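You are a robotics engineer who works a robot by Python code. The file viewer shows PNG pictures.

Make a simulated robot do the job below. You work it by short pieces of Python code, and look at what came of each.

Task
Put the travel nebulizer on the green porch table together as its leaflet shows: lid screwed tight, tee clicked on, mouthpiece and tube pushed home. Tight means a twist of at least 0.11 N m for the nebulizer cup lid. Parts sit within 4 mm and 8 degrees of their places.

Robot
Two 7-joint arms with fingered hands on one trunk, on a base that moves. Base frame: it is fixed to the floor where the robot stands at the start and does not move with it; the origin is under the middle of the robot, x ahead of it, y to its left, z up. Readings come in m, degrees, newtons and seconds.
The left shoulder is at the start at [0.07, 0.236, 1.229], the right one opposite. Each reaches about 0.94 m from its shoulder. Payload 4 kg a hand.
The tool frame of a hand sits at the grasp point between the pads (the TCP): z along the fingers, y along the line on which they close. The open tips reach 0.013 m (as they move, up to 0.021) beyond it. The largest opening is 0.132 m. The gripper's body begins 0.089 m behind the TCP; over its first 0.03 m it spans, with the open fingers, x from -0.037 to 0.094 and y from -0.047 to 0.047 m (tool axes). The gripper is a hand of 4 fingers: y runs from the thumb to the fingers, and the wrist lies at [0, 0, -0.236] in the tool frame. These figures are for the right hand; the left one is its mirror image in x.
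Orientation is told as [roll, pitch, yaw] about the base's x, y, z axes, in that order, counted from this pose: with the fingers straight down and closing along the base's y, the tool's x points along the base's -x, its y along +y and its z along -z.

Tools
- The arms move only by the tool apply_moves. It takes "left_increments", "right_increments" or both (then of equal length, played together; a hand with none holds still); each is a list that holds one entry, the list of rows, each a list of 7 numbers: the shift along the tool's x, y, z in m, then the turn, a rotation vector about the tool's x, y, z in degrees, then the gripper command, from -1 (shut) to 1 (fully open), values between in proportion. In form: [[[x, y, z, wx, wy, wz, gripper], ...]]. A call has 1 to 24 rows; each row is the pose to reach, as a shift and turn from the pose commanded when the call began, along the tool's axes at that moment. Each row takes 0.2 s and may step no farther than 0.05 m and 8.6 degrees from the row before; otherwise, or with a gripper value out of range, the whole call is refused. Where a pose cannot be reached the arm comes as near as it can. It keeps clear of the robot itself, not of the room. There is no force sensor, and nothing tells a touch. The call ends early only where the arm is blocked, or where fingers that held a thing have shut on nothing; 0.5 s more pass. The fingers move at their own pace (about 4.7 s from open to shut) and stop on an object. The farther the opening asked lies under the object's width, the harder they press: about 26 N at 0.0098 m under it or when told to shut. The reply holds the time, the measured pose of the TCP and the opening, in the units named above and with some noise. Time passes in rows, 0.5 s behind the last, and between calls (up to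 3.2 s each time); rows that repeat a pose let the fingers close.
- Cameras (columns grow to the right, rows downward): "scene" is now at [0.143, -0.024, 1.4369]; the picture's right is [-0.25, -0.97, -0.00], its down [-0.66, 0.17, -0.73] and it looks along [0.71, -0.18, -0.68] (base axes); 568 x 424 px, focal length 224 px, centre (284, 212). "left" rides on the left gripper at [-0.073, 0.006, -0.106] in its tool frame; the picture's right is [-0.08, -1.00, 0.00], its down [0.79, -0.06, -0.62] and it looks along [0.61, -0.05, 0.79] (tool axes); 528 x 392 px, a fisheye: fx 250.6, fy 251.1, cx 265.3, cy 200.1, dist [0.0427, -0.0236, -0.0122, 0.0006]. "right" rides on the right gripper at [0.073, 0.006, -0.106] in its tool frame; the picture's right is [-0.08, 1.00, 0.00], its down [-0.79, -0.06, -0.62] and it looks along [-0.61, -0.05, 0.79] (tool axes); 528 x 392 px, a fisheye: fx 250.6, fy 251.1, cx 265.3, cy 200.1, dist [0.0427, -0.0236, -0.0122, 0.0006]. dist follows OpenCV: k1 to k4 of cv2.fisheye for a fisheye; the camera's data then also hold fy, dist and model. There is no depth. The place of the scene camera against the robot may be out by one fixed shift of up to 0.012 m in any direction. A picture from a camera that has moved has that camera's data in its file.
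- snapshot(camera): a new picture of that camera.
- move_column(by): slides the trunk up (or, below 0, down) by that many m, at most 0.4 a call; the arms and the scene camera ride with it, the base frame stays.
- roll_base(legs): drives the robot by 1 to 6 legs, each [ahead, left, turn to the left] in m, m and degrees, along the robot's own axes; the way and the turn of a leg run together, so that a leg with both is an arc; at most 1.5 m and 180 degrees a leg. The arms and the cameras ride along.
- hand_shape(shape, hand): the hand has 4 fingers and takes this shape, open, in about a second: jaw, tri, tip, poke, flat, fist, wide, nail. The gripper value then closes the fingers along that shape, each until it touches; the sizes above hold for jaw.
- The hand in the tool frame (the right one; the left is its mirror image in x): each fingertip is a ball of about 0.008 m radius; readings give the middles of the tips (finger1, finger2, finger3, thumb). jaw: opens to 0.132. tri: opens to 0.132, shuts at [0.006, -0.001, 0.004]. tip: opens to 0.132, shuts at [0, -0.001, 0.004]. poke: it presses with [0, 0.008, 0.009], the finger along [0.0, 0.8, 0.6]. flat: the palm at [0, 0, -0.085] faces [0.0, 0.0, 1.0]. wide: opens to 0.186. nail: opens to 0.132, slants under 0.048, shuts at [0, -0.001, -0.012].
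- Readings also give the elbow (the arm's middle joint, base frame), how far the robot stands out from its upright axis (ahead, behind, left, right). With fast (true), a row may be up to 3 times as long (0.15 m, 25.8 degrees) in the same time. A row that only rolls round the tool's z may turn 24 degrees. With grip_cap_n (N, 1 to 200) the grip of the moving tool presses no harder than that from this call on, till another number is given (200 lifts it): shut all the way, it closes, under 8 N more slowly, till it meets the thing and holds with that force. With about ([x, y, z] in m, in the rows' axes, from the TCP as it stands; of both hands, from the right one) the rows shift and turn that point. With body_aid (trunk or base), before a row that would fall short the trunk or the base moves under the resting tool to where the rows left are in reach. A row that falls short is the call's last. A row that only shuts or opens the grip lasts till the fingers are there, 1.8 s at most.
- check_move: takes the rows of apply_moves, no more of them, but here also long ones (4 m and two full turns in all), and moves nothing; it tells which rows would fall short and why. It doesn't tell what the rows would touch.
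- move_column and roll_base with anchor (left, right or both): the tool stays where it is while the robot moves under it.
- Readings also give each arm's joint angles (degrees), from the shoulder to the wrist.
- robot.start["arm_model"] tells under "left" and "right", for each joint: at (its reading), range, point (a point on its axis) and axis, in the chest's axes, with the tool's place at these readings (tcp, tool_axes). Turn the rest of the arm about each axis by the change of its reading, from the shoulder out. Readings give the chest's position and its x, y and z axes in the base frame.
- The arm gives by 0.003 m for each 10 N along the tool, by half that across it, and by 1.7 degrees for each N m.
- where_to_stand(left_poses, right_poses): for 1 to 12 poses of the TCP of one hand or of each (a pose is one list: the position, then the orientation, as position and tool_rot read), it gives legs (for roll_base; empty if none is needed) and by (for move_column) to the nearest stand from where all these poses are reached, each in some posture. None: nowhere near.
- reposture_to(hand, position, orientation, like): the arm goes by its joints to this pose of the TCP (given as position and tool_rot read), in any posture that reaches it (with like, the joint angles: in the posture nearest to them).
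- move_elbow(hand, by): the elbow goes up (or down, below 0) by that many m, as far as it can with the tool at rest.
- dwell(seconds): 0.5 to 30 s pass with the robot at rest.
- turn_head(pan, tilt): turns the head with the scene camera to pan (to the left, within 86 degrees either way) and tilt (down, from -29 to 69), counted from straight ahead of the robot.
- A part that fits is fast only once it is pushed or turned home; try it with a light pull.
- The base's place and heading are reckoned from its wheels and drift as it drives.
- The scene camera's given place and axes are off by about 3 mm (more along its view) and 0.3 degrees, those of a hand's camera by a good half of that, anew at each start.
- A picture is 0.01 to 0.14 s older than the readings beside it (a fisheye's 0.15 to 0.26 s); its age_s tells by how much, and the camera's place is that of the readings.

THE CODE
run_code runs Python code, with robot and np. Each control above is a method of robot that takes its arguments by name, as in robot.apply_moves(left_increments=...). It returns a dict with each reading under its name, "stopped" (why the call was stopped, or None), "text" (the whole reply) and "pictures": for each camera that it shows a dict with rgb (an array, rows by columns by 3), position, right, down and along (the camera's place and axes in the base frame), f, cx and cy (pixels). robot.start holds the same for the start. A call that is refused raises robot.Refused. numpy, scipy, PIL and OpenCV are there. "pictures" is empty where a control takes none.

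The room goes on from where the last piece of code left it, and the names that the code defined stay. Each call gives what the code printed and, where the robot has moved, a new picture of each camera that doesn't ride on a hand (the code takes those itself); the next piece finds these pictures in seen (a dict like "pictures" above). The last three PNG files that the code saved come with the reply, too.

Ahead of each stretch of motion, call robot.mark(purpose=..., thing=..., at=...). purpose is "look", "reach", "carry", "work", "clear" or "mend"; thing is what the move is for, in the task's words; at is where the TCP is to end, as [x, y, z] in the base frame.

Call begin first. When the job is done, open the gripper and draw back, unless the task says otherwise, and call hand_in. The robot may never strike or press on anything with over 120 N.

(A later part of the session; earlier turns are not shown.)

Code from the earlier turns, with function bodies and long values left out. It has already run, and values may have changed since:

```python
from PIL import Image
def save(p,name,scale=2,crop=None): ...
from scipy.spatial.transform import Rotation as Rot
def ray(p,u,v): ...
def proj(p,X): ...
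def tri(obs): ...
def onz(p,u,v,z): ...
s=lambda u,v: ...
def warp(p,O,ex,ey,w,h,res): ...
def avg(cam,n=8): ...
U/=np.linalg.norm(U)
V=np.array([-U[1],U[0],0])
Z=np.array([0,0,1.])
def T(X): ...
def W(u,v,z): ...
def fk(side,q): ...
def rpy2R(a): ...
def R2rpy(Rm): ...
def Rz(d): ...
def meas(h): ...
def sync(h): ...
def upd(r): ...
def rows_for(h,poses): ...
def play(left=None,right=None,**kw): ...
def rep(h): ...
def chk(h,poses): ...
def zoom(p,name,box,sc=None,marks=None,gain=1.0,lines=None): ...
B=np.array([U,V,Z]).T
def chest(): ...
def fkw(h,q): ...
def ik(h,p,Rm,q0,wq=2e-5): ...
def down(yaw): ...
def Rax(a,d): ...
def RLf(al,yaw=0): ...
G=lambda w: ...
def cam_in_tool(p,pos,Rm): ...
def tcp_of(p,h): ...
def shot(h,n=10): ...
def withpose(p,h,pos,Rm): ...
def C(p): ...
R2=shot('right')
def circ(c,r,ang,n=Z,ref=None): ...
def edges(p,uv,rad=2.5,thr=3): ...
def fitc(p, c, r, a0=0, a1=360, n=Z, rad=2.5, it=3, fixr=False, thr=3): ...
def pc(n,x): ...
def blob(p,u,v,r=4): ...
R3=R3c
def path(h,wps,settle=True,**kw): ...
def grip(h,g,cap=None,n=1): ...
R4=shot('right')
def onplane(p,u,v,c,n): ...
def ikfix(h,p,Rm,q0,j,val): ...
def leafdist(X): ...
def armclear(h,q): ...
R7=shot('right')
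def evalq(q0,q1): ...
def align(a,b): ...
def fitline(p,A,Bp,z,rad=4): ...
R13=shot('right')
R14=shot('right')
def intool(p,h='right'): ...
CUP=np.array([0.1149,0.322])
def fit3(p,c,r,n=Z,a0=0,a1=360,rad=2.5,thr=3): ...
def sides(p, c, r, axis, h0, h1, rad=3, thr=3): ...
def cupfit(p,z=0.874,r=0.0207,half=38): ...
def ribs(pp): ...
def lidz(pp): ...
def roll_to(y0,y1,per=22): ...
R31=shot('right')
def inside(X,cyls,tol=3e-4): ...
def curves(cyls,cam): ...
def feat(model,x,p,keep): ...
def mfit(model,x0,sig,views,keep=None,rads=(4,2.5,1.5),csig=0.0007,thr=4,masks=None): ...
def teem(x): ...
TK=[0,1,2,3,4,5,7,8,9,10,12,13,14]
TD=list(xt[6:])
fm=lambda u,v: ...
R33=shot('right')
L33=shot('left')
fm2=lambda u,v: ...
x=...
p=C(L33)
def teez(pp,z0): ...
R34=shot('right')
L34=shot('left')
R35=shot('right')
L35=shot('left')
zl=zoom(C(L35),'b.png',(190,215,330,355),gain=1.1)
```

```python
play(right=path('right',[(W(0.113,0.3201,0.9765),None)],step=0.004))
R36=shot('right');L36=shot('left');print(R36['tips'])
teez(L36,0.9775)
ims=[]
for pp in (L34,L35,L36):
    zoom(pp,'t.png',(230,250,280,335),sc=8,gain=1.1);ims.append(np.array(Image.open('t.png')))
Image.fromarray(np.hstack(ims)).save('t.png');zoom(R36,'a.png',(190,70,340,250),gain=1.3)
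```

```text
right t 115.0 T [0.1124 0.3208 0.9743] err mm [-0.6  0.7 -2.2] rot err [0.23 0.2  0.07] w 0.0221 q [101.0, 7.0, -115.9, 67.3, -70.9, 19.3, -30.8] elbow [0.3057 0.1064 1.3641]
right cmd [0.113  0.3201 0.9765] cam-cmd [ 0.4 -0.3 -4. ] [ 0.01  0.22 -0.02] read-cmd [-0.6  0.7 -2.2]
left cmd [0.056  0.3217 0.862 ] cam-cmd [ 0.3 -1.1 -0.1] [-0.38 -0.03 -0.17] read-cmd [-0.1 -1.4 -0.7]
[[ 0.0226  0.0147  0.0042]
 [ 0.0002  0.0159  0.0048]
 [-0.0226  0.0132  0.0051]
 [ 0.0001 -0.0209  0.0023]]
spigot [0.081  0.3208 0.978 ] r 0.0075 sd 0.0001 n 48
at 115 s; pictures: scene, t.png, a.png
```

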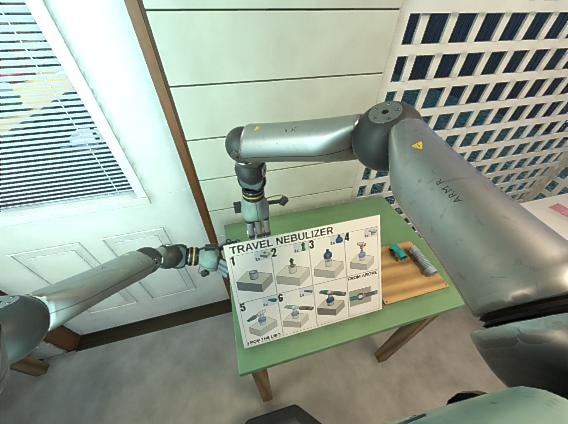

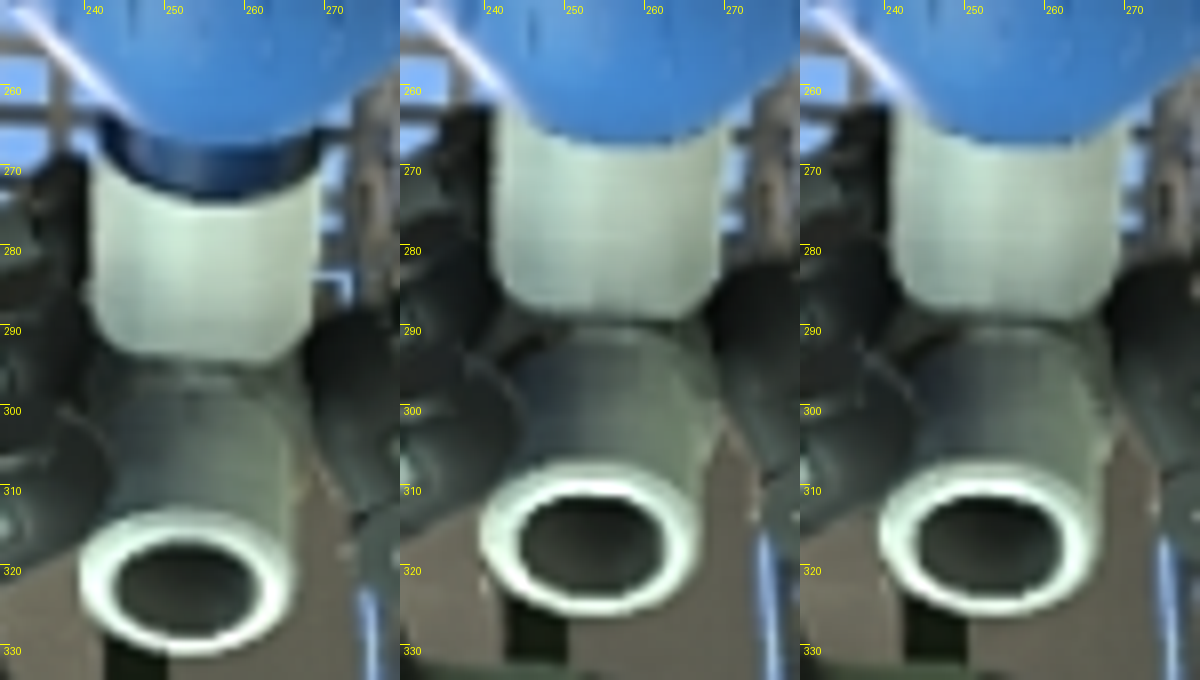

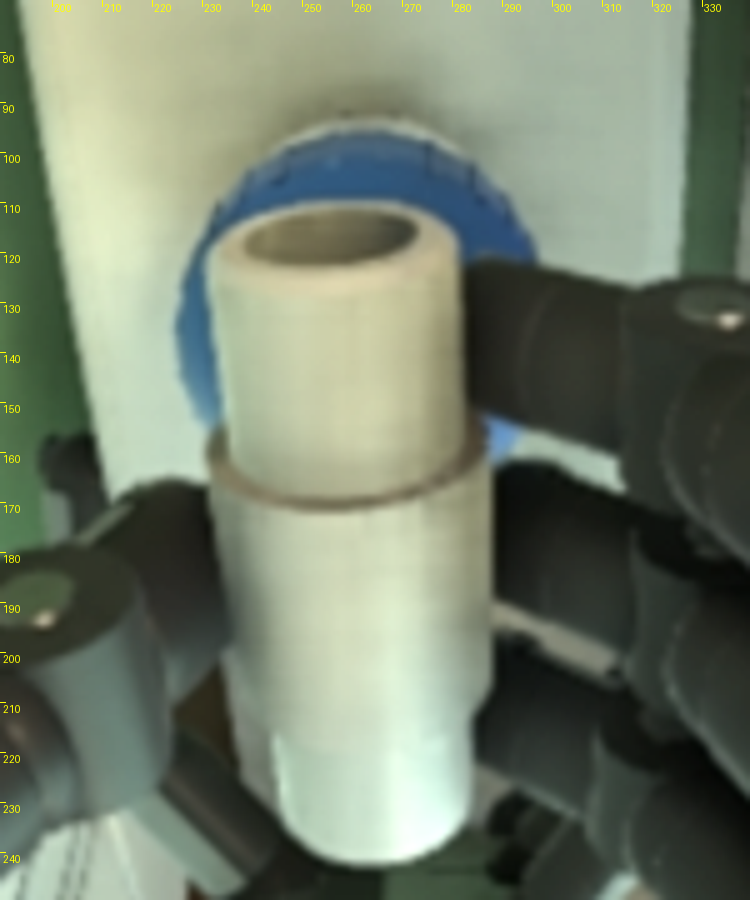

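```python
robot.mark(purpose='clear',thing='tee',at=W(0.14,0.322,1.025).tolist())
grip('right',G(0.046))
play(right=path('right',[(W(0.118,0.3205,1.005),None),(W(0.145,0.322,1.025),down(80))],step=0.02))
R37=shot('right');L37=shot('left');teez(L37,0.9775)
xT,vs=mfit(teem,[0.1145,0.3225,0.971,0,0,.8]+TD,[.002,.002,.002]+[.1,1,2]+[1e-5]*6,[C(R37)],TK,csig=1e-5);print(xT)
zoom(vs[0][0],'a.png',(190,100,340,260),gain=1.3,marks=vs[0][1])
z31=zoom(C(R31),'b.png',(185,0,335,75),gain=1.6);z3=zoom(C(R3),'c.png',(235,165,315,260),gain=1.9)
```

```text
right t 116.7 T [0.1136 0.3206 0.976 ] err mm [ 0.6  0.5 -0.5] rot err [ 0.15  0.13 -0.13] w 0.0469 q [101.2, 7.0, -115.8, 67.3, -71.1, 19.5, -30.9] elbow [0.3063 0.1118 1.3626]
[[0.0235, 0.0297, 0.0043], [0.0005, 0.0306, 0.0051], [-0.0232, 0.0312, 0.005], [-0.0006, -0.0336, 0.0035]]
right t 118.4 T [0.1453 0.3223 1.0252] err mm [0.3 0.3 0.2] rot err [-0.14  0.04 -0.03] w 0.0466 q [108.0, 10.8, -117.9, 71.6, -72.2, 24.2, -19.9] elbow [0.3292 0.1012 1.3971]
right cmd [0.145 0.322 1.025] cam-cmd [ 2.2 -0.7 -0.9] [-0.08 -0.1   0.08] read-cmd [0.3 0.3 0.2]
left cmd [0.056  0.3217 0.862 ] cam-cmd [ 0.3 -1.2 -0.1] [-0.39  0.01 -0.16] read-cmd [-0.  -1.4 -0.7]
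spigot [0.081  0.3207 0.9782] r 0.0075 sd 0.0001 n 48
n [133] med px 0.21 cam shifts mm [[0.0, -0.0, -0.0]]
[ 0.1137  0.3229  0.9727  0.035  -0.2467  0.7629  0.0139  0.0113  0.0143
  0.0337  0.013   0.0342]
at 118 s; pictures: scene, a.png, b.png, c.png
```

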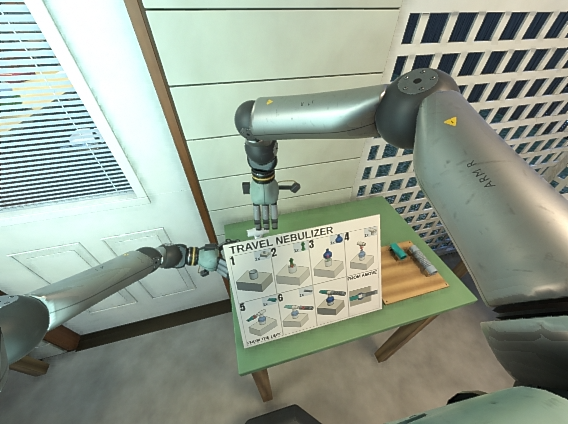

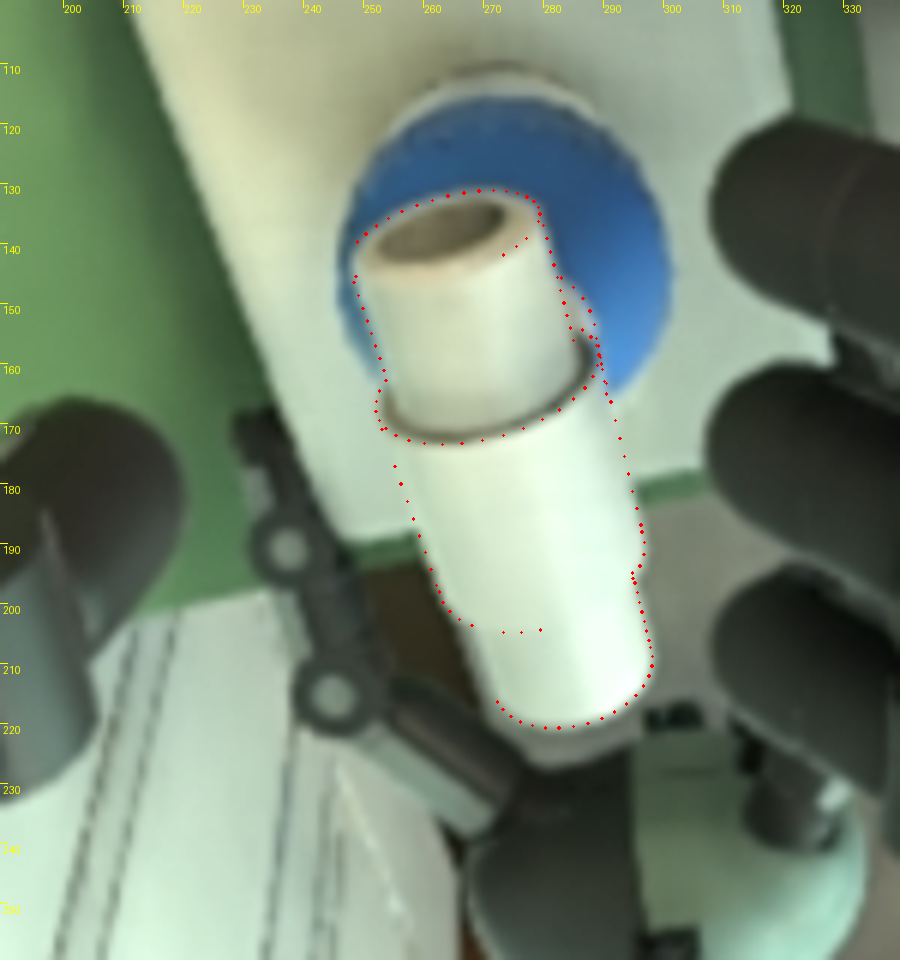

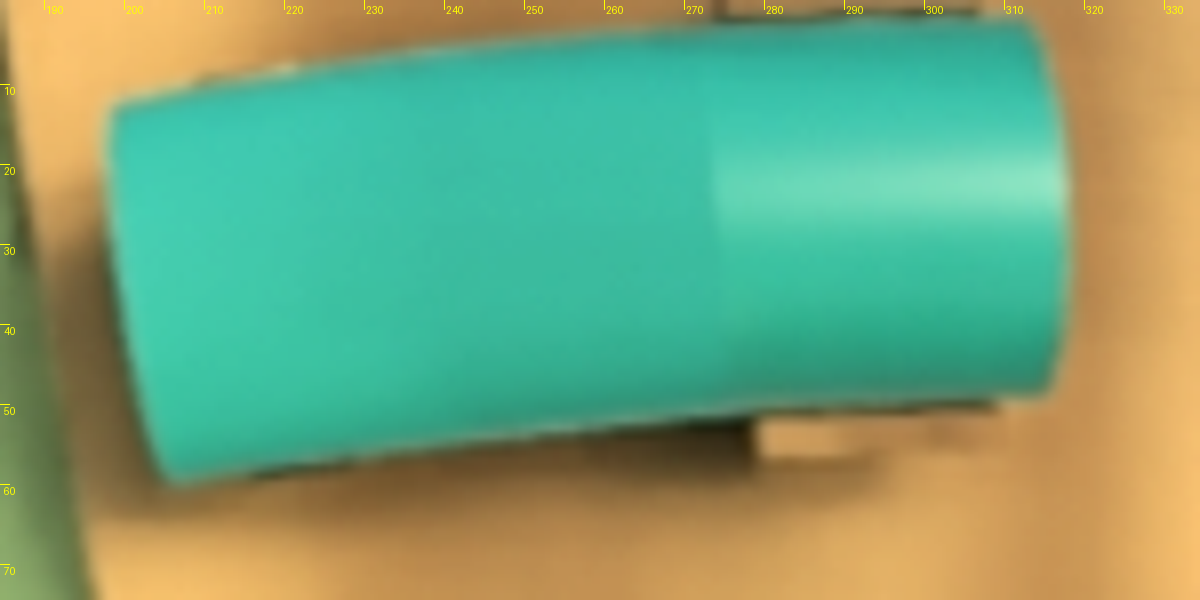

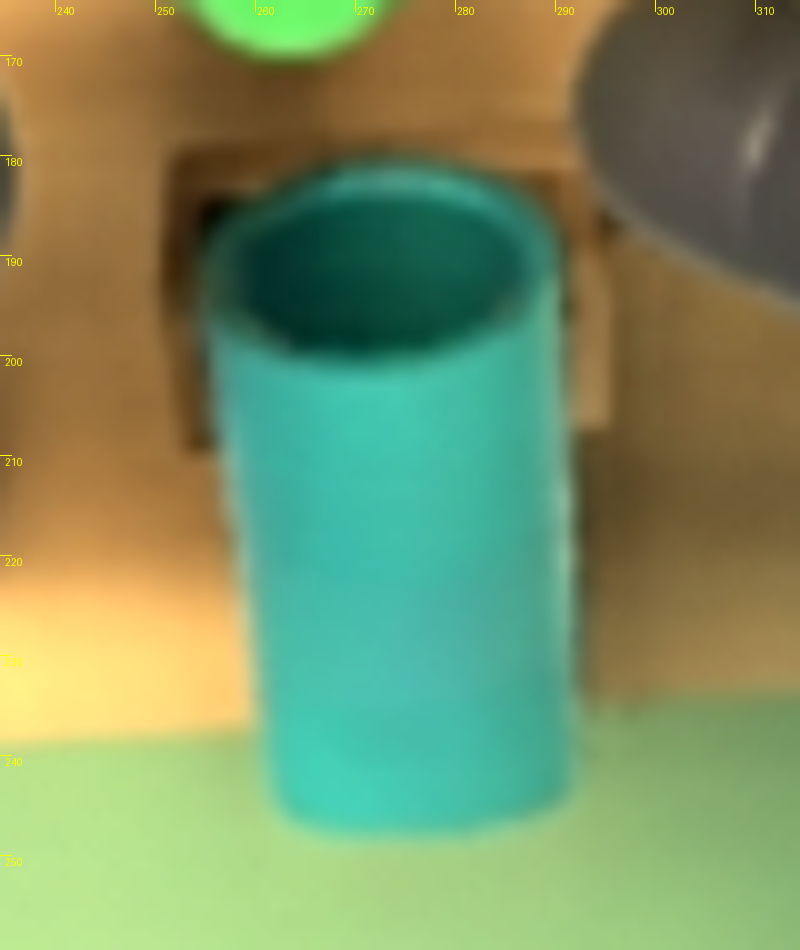

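```python
def mpm(x,ax=V):
    c=W(*x[:3]);Rm=Rot.from_rotvec(B@np.radians(x[3:6])).as_matrix();a=Rm@ax
    return [(c,a,x[6],0,x[7])]
xm,vs=mfit(mpm,[0.599,0.187,0.853,0,0,0,0.014,0.024],[.003]*3+[1,.01,1,.002,1e-5],[C(R2),C(R3),C(R31),C(R14),C(R13),C(R4)],[0,1,2]);print(xm)
zoom(vs[1][0],'a.png',(235,165,315,260),gain=1.9,marks=vs[1][1])
print('cheek top',[(T(a),b) for a,b in [tri([z31(760,457),z3(608,428)])]])
print('tip corners',[(T(a),b) for a,b in [tri([z31(172,483),z3(575,792)]),tri([z31(112,105),z3(276,810)]),tri([z31(118,300),z3(420,835)])]])
def tbm(x,ax=V):
    c=W(*x[:3]);Rm=Rot.from_rotvec(B@np.radians(x[3:6])).as_matrix();a=Rm@ax
    return [(c,a,x[6],0,x[7]),(c,a,x[8],x[7],x[9]),(c,a,x[11],x[9],x[10])]
xb,vs=mfit(tbm,[0.659,0.109,0.853,0,0,0,0.0142,0.024,0.013,0.09,0.114,0.0142],[.003]*3+[1,.01,1,.002,.003,.002,.005,.005,.002],[C(R2),C(R3),C(R7),C(R13),C(R14)],[0,1,2,3,4,5,8,9,10,11],masks=[lambda u,v:(v<163)|(u>223),lambda u,v:v<160,None,None,None],rads=(5,3,2,1.5));print(xb)
zoom(vs[0][0],'b.png',(170,65,250,190),gain=1.5,marks=vs[0][1]);z14=zoom(vs[4][0],'c.png',(390,0,510,90),gain=1.6,marks=vs[4][1])
```

```text
n [50, 52, 23, 18, 26, 54] med px 0.24 cam shifts mm [[0.7, 0.2, 0.1], [-0.2, 0.3, 0.0], [0.0, -0.3, -0.1], [-0.6, 0.1, 0.0], [-0.0, -0.1, -0.0], [0.0, -0.2, 0.1]]
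[ 0.5992  0.1888  0.849   2.1911  0.     -0.4076  0.0144  0.024 ]
cheek top [(array([0.5815, 0.2084, 0.848 ]), [0.0004, 0.0004])]
tip corners [(array([0.5846, 0.2505, 0.8513]), [0.0002, 0.0002]), (array([0.6132, 0.251 , 0.851 ]), [0.0003, 0.0003]), (array([0.5991, 0.2516, 0.8546]), [0.0002, 0.0002])]
n [103, 67, 141, 46, 39] med px 0.34 cam shifts mm [[0.4, 0.4, 0.9], [-0.3, 0.7, 0.6], [0.5, 0.5, 0.1], [-0.2, -1.4, -0.5], [-1.2, -1.4, -1.0]]
[ 0.6584  0.1106  0.849   3.0739 -0.      0.2621  0.0156  0.022   0.0133
  0.0862  0.1091  0.0134]
at 118 s; pictures: a.png, b.png, c.png
```

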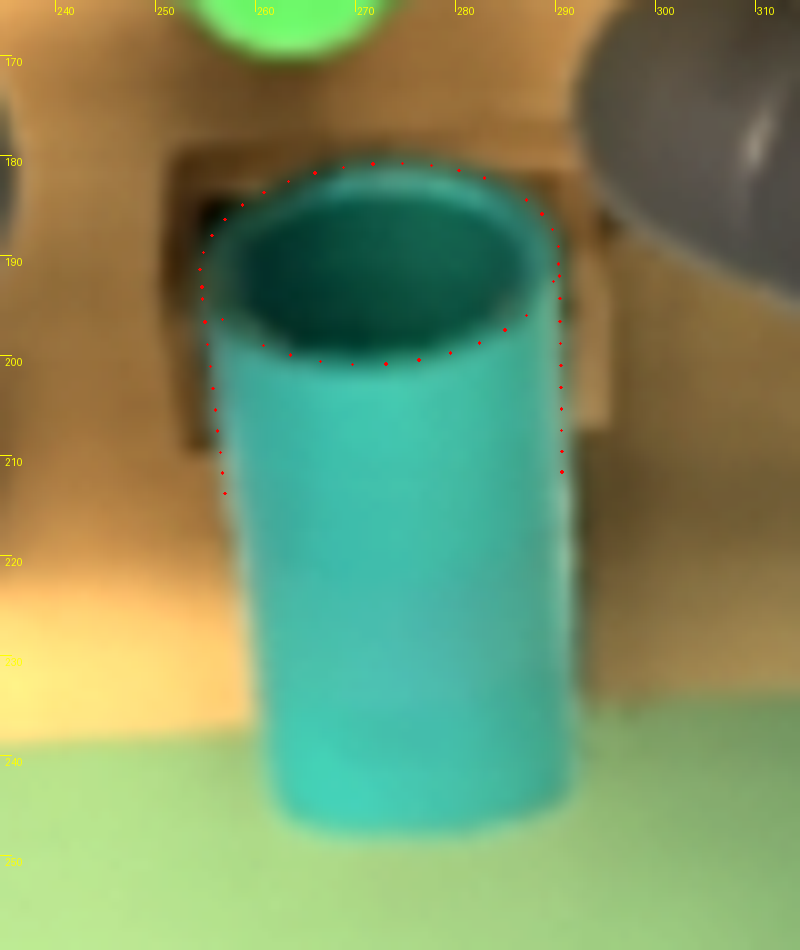

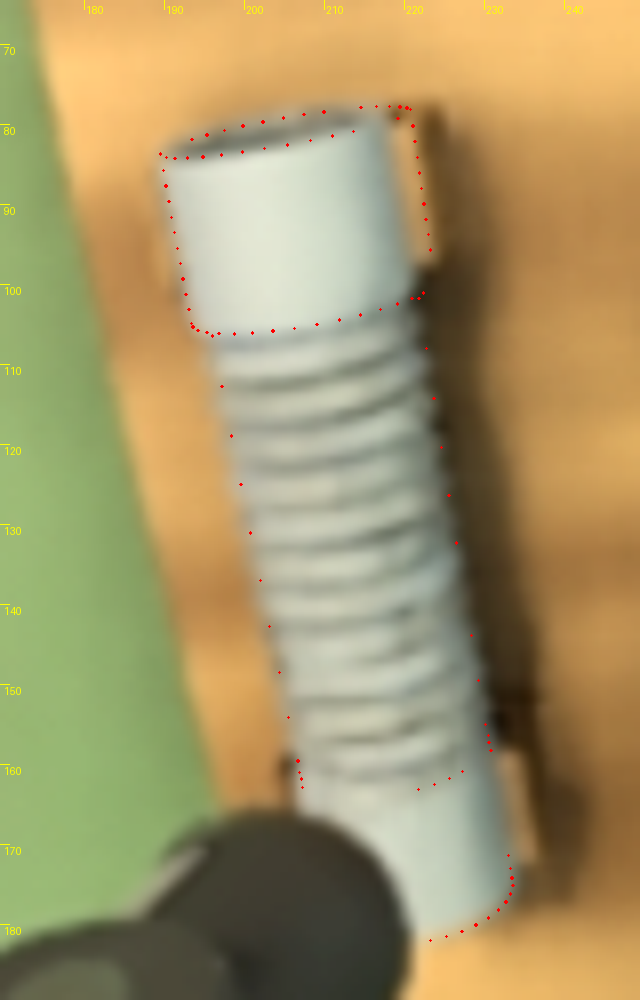

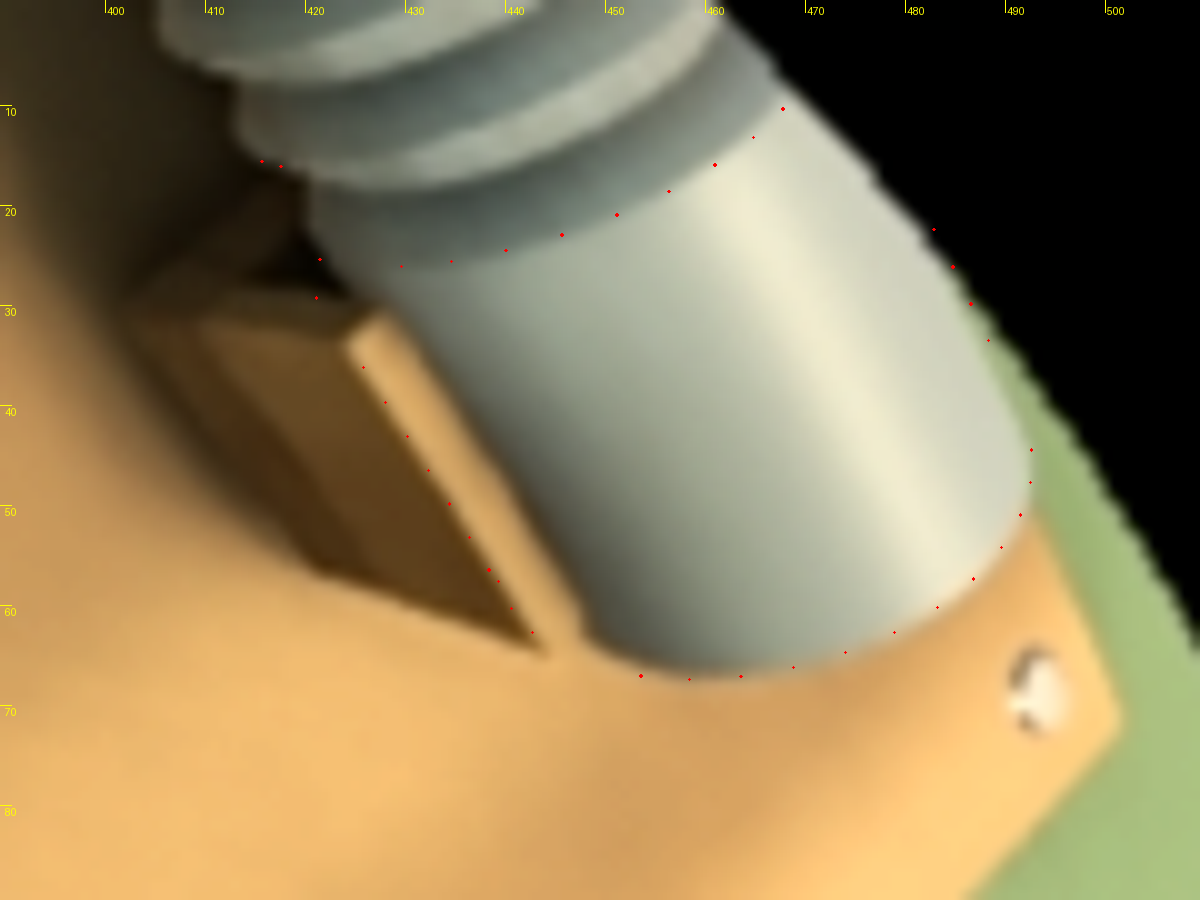

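```python
for pp,qs in [(R2,[(179,191.5),(125,239),(357.5,177.5)]),(R3,[(192,189),(133,234),(343.5,177.5)])]:
    p=intool(pp);print([onplane(p,*q,[0.011,0,0],np.array([1.,0,0])) for q in qs])
p=intool(R3);print([onplane(p,*q,[0.011,0,0],np.array([1.,0,0])) for q in [(173,194),(211,186)]])
robot.mark(purpose='reach',thing='mouthpiece',at=W(0.598,0.2195,0.856).tolist())
pr=path('right',[(W(0.46,0.34,0.99),down(35),G(0.038)),(W(0.585,0.27,0.94),down(0)),(W(0.597,0.2195,0.91),None),(W(0.597,0.2195,0.89),None)],step=0.043)
chk('right',pr);play(right=pr)
R38=shot('right');print(R38['tips'])
x,vs=mfit(mpm,[0.5992,0.189,0.850,0,0,0,0.0144,0.024],[.002,.002,.001]+[.3,.01,1,1e-5,1e-5],[C(R38)],[0,1,2],csig=1e-5);print(x)
sides(C(R38),W(0.5992,0.189,0.85),0.0144,V,0.025,0.055)
sides(C(R38),W(0.659,0.11,0.85),0.0132,V,0.03,0.08)
z38=zoom(vs[0][0],'a.png',(120,70,350,240),gain=1.6,marks=vs[0][1]);save(R38,'b.png')
```

```text
[array([ 0.011 , -0.0392, -0.0169]), array([ 0.011 , -0.0547, -0.0463]), array([ 0.011 ,  0.0419, -0.0149])]
[array([ 0.011 , -0.0331, -0.0157]), array([ 0.011 , -0.052 , -0.0436]), array([ 0.011 ,  0.0354, -0.0143])]
[array([ 0.011 , -0.0417, -0.0185]), array([ 0.011 , -0.0243, -0.0144])]
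every row is in reach
right fingertips at the last pose, as now bent (base frame): [[0.886, -0.435, 0.885], [0.904, -0.421, 0.885], [0.922, -0.406, 0.885], [0.944, -0.47, 0.886]]
right t 122.7 T [0.5966 0.2206 0.89  ] err mm [-0.4  1.1  0. ] rot err [-0.06  0.08 -0.03] w 0.0379 q [96.2, 62.3, -121.3, 73.1, -65.9, 10.0, 12.1] elbow [ 0.5853 -0.0494  1.3121]
right cmd [0.597  0.2195 0.89  ] cam-cmd [ 1.1  0.4 -1.5] [-0.11 -0.16 -0.08] read-cmd [-0.4  1.1  0. ]
[[ 0.0233  0.028   0.005 ]
 [-0.0001  0.0269  0.0055]
 [-0.0236  0.0267  0.0048]
 [-0.0004 -0.0284  0.0042]]
n [51] med px 0.28 cam shifts mm [[-0.0, 0.0, -0.0]]
[ 0.6002  0.1878  0.8515  1.7055  0.     -0.0711  0.0144  0.024 ]
  sides: centre [0.6002 0.229  0.85  ] lat dir [-1.    0.   -0.05] off mm -1.01 r 0.0145 slopes [0.6 0.7] sd [0.0001 0.0001] [15. 15.]
  sides: centre [0.6601 0.165  0.8505] lat dir [-0.91 -0.   -0.42] off mm -1.19 r 0.0130 slopes [-0.6 -0.2] sd [0.0003 0.0005] [11. 12.]
at 123 s; pictures: scene, a.png, b.png
```

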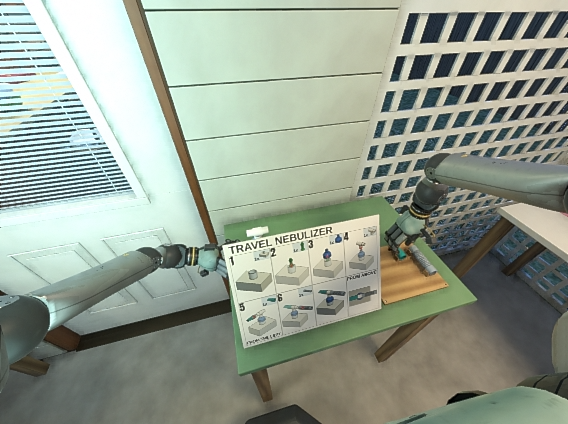

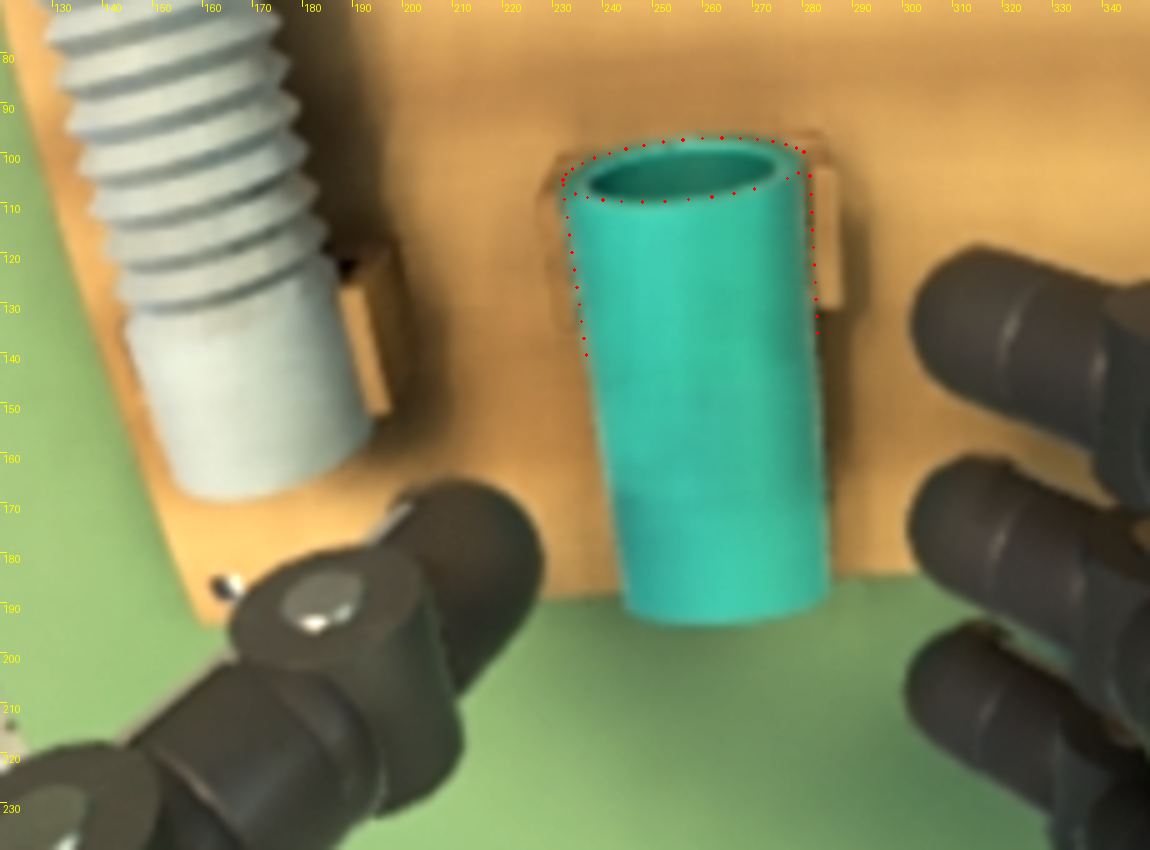

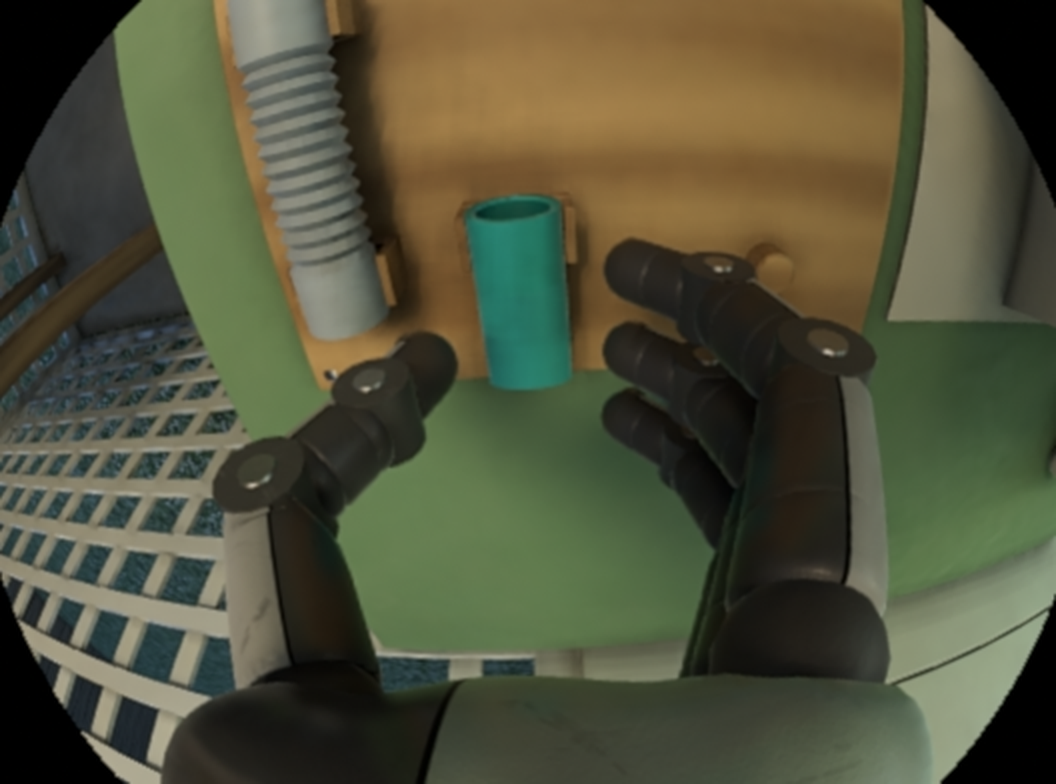

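```python
play(right=path('right',[(W(0.598,0.219,0.856),down(0))],step=0.011))
R39=shot('right')
x,vs=mfit(mpm,[0.6,0.188,0.8505,0,0,0,0.0144,0.024],[.002,.002,.001]+[.3,.01,1,1e-5,1e-5],[C(R39)],[0,1,2],csig=1e-5);print(x)
zoom(vs[0][0],'a.png',(180,95,350,255),gain=1.7,marks=vs[0][1])
grip('right',-1,20)
R40=shot('right');zoom(R40,'b.png',(180,95,350,255),gain=1.7)
```

```text
right t 124.1 T [0.5991 0.2179 0.8564] err mm [ 1.1 -1.1  0.4] rot err [-0.06  0.08 -0.03] w 0.0379 q [91.5, 60.9, -121.1, 70.5, -61.8, 10.2, 12.0] elbow [ 0.5798 -0.0415  1.2969]
right cmd [0.598 0.219 0.856] cam-cmd [ 1.3  1.1 -0.6] [-0.09 -0.14 -0.07] read-cmd [ 1.1 -1.1  0.4]
n [46] med px 0.27 cam shifts mm [[-0.0, 0.0, 0.0]]
[ 0.6018  0.187   0.8488  1.6425 -0.     -0.7857  0.0144  0.024 ]
right t 125.7 T [0.5983 0.2182 0.8563] err mm [ 0.3 -0.8  0.3] rot err [-0.06  0.08 -0.03] w 0.0249 q [91.6, 60.9, -121.1, 70.5, -61.8, 10.2, 12.0] elbow [ 0.5795 -0.0419  1.2996]
[[0.0228, 0.0197, 0.005], [0.0009, 0.0175, 0.0054], [-0.0232, 0.0188, 0.0052], [-0.0005, -0.0219, 0.0027]]
right cmd [0.598 0.219 0.856] cam-cmd [ 0.6 -1.5 -0. ] [-0.16 -0.02  0.  ] read-cmd [ 0.3 -0.8  0.3]
at 126 s; pictures: scene, a.png, b.png
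```

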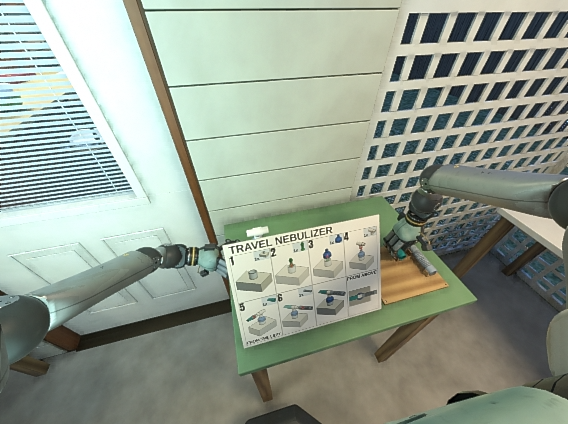

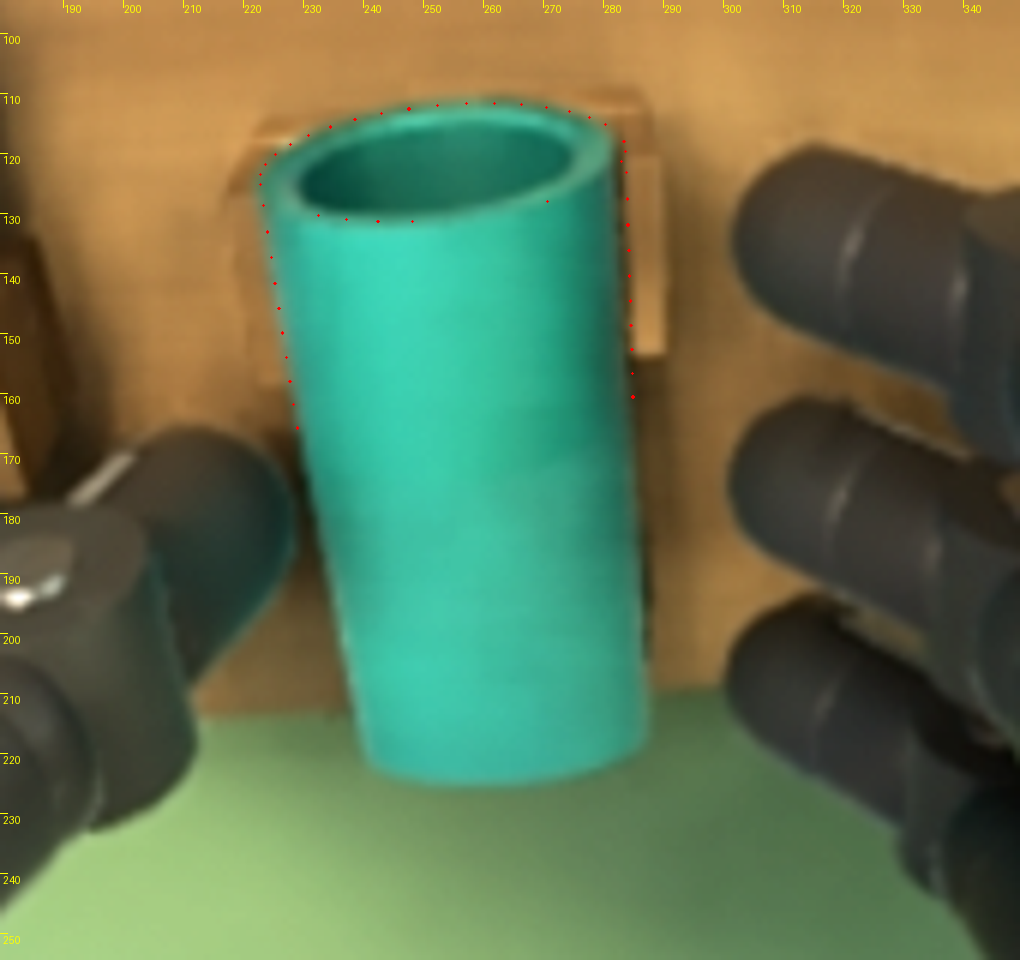

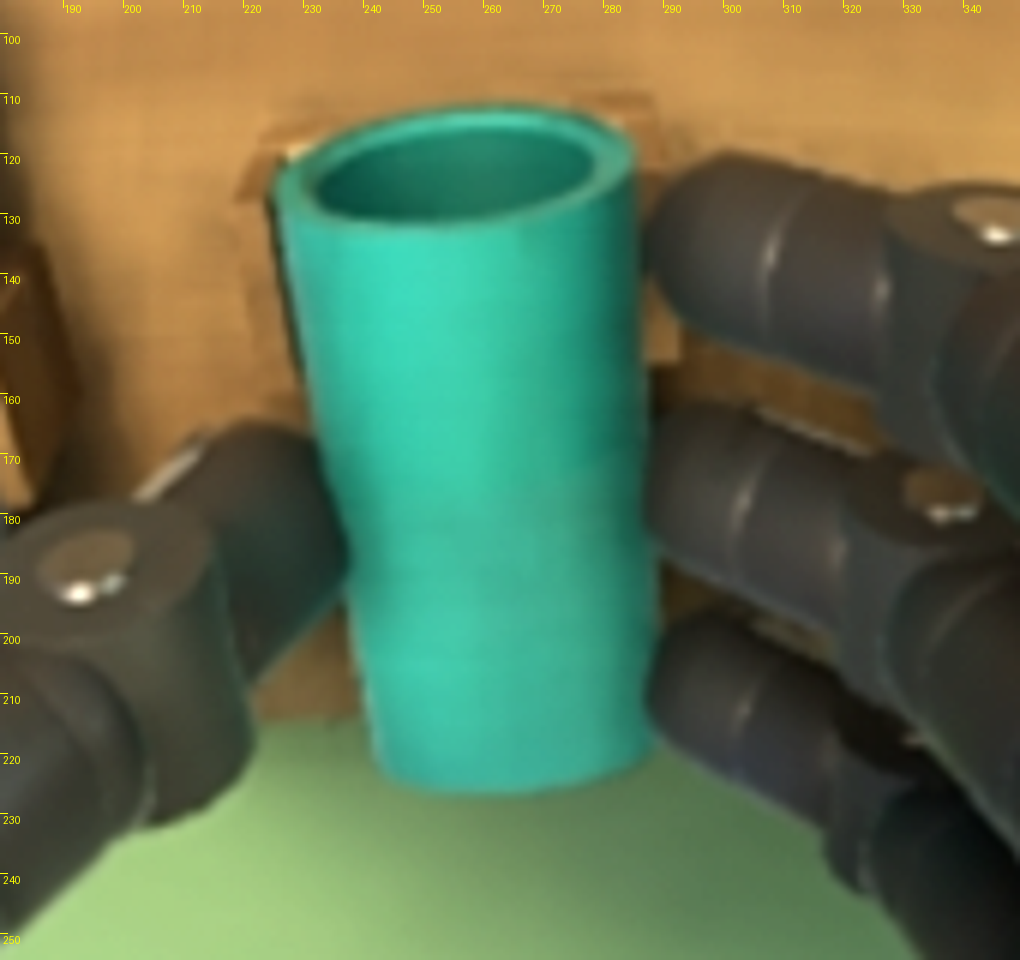

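```python
robot.mark(purpose='carry',thing='mouthpiece',at=W(0.036,0.319,0.978).tolist())
play(right=path('right',[(W(0.598,0.219,0.89),None)],step=0.012))
R41=shot('right');print(R41['tips'])
x,vs=mfit(mpm,[0.6,0.188,0.8845,0,0,0,0.014,0.024],[.002,.002,.002]+[1,.01,1,1e-5,1e-5],[C(R41)],[0,1,2],csig=1e-5);print(x)
zoom(vs[0][0],'a.png',(180,95,350,255),gain=1.7,marks=vs[0][1])
pr=path('right',[(W(0.575,0.28,0.945),down(5)),(W(0.46,0.34,1.0),down(35)),(W(0.15,0.322,1.03),down(87)),(W(0.06,0.3195,1.028),down(91)),(W(0.035,0.3192,1.012),None)],step=0.04)
chk('right',pr)
```

```text
right t 127.3 T [0.5977 0.2182 0.8912] err mm [-0.3 -0.8  1.2] rot err [-0.06  0.08 -0.03] w 0.0243 q [97.3, 62.3, -122.8, 73.4, -65.4, 10.5, 12.4] elbow [ 0.5856 -0.0486  1.3138]
right cmd [0.598 0.219 0.89 ] cam-cmd [ 0.4  0.  -1.2] [-0.18 -0.09 -0.  ] read-cmd [-0.3 -0.8  1.2]
[[ 0.0235  0.0183  0.005 ]
 [ 0.0004  0.0199  0.0046]
 [-0.0232  0.0188  0.0052]
 [-0.0005 -0.0219  0.0027]]
n [53] med px 0.30 cam shifts mm [[-0.0, 0.0, 0.0]]
[ 0.6005  0.1873  0.8826  1.9152 -0.      0.1616  0.014   0.024 ]
every row is in reach
right fingertips at the last pose, as now bent (base frame): [[0.649, 0.027, 1.007], [0.634, 0.044, 1.007], [0.619, 0.062, 1.007], [0.665, 0.07, 1.009]]
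at 127 s; pictures: scene, a.png
```

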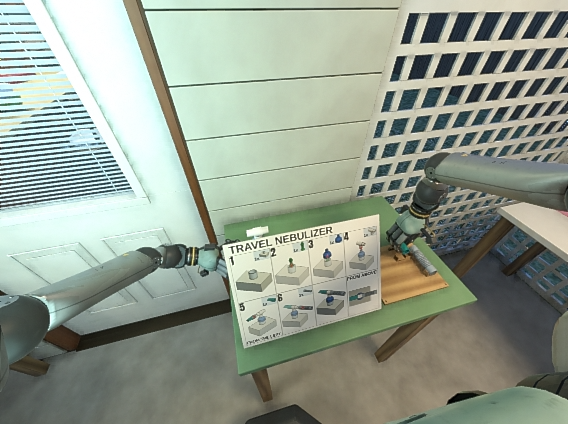

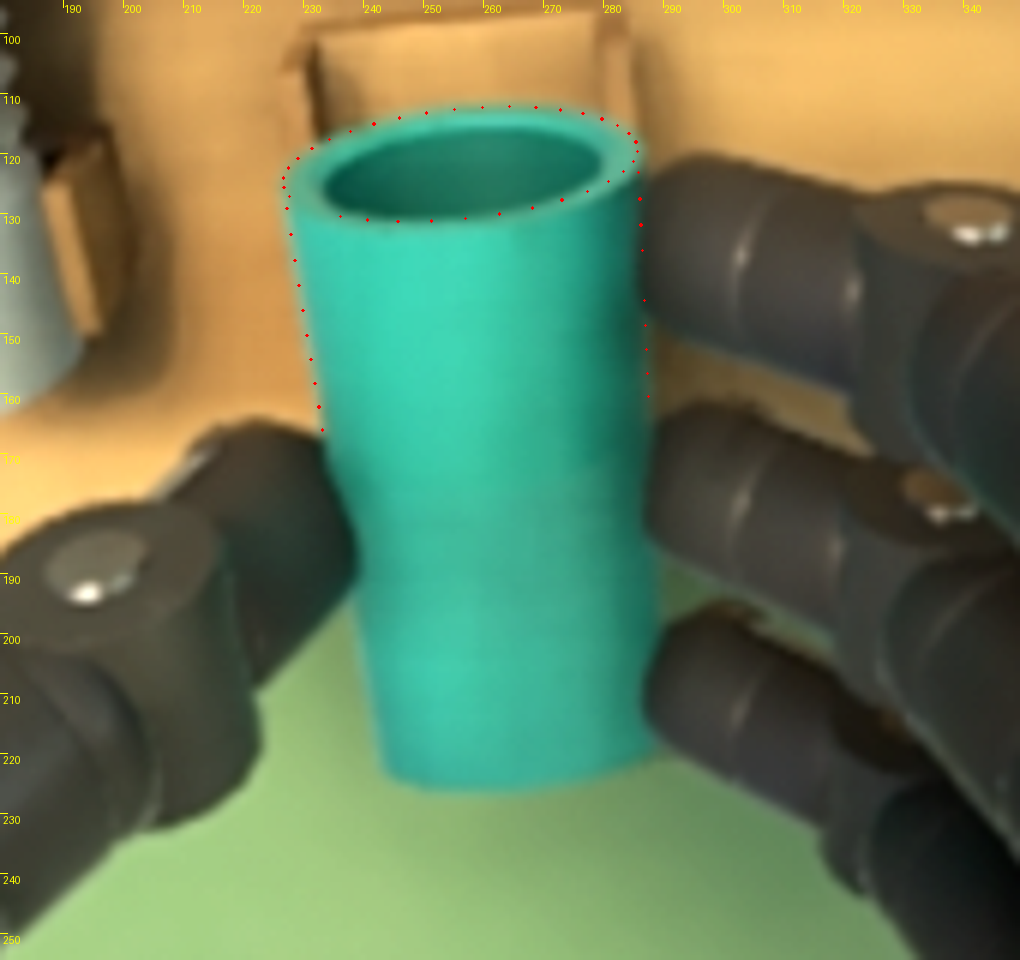

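```python
pr=path('right',[(W(0.575,0.28,0.945),down(5)),(W(0.46,0.34,1.0),down(35)),(W(0.15,0.322,1.03),down(87)),(W(0.05,0.3195,1.028),down(90.6)),(W(0.033,0.3192,1.012),None),(W(0.036,0.3192,0.980),None)],step=0.04)
play(right=pr)
R42=shot('right');L42=shot('left');print(R42['tips'])
save(R42,'a.png');zl=zoom(C(L42),'b.png',(180,235,340,375),gain=1.2);z42=zoom(C(R42),'c.png',(170,0,350,240),gain=1.3)
```

```text
right t 132.6 T [0.035  0.3187 0.9801] err mm [-1.  -0.5  0.1] rot err [ 0.01  0.14 -0.23] w 0.0244 q [101.0, -5.7, -118.4, 56.3, -70.6, 25.1, -26.9] elbow [0.2305 0.1056 1.3614]
right cmd [0.036  0.3192 0.98  ] cam-cmd [ 0.8  0.2 -1.3] [-0.13  0.1  -0.13] read-cmd [-1.  -0.5  0.1]
left cmd [0.056  0.3217 0.862 ] cam-cmd [ 0.3 -1.2 -0.1] [-0.4  -0.   -0.18] read-cmd [-0.  -1.4 -0.7]
[[ 0.0235  0.0183  0.005 ]
 [ 0.0002  0.0185  0.0055]
 [-0.0231  0.0178  0.0045]
 [-0.0005 -0.0219  0.0027]]
at 133 s; pictures: scene, a.png, b.png, c.png
```

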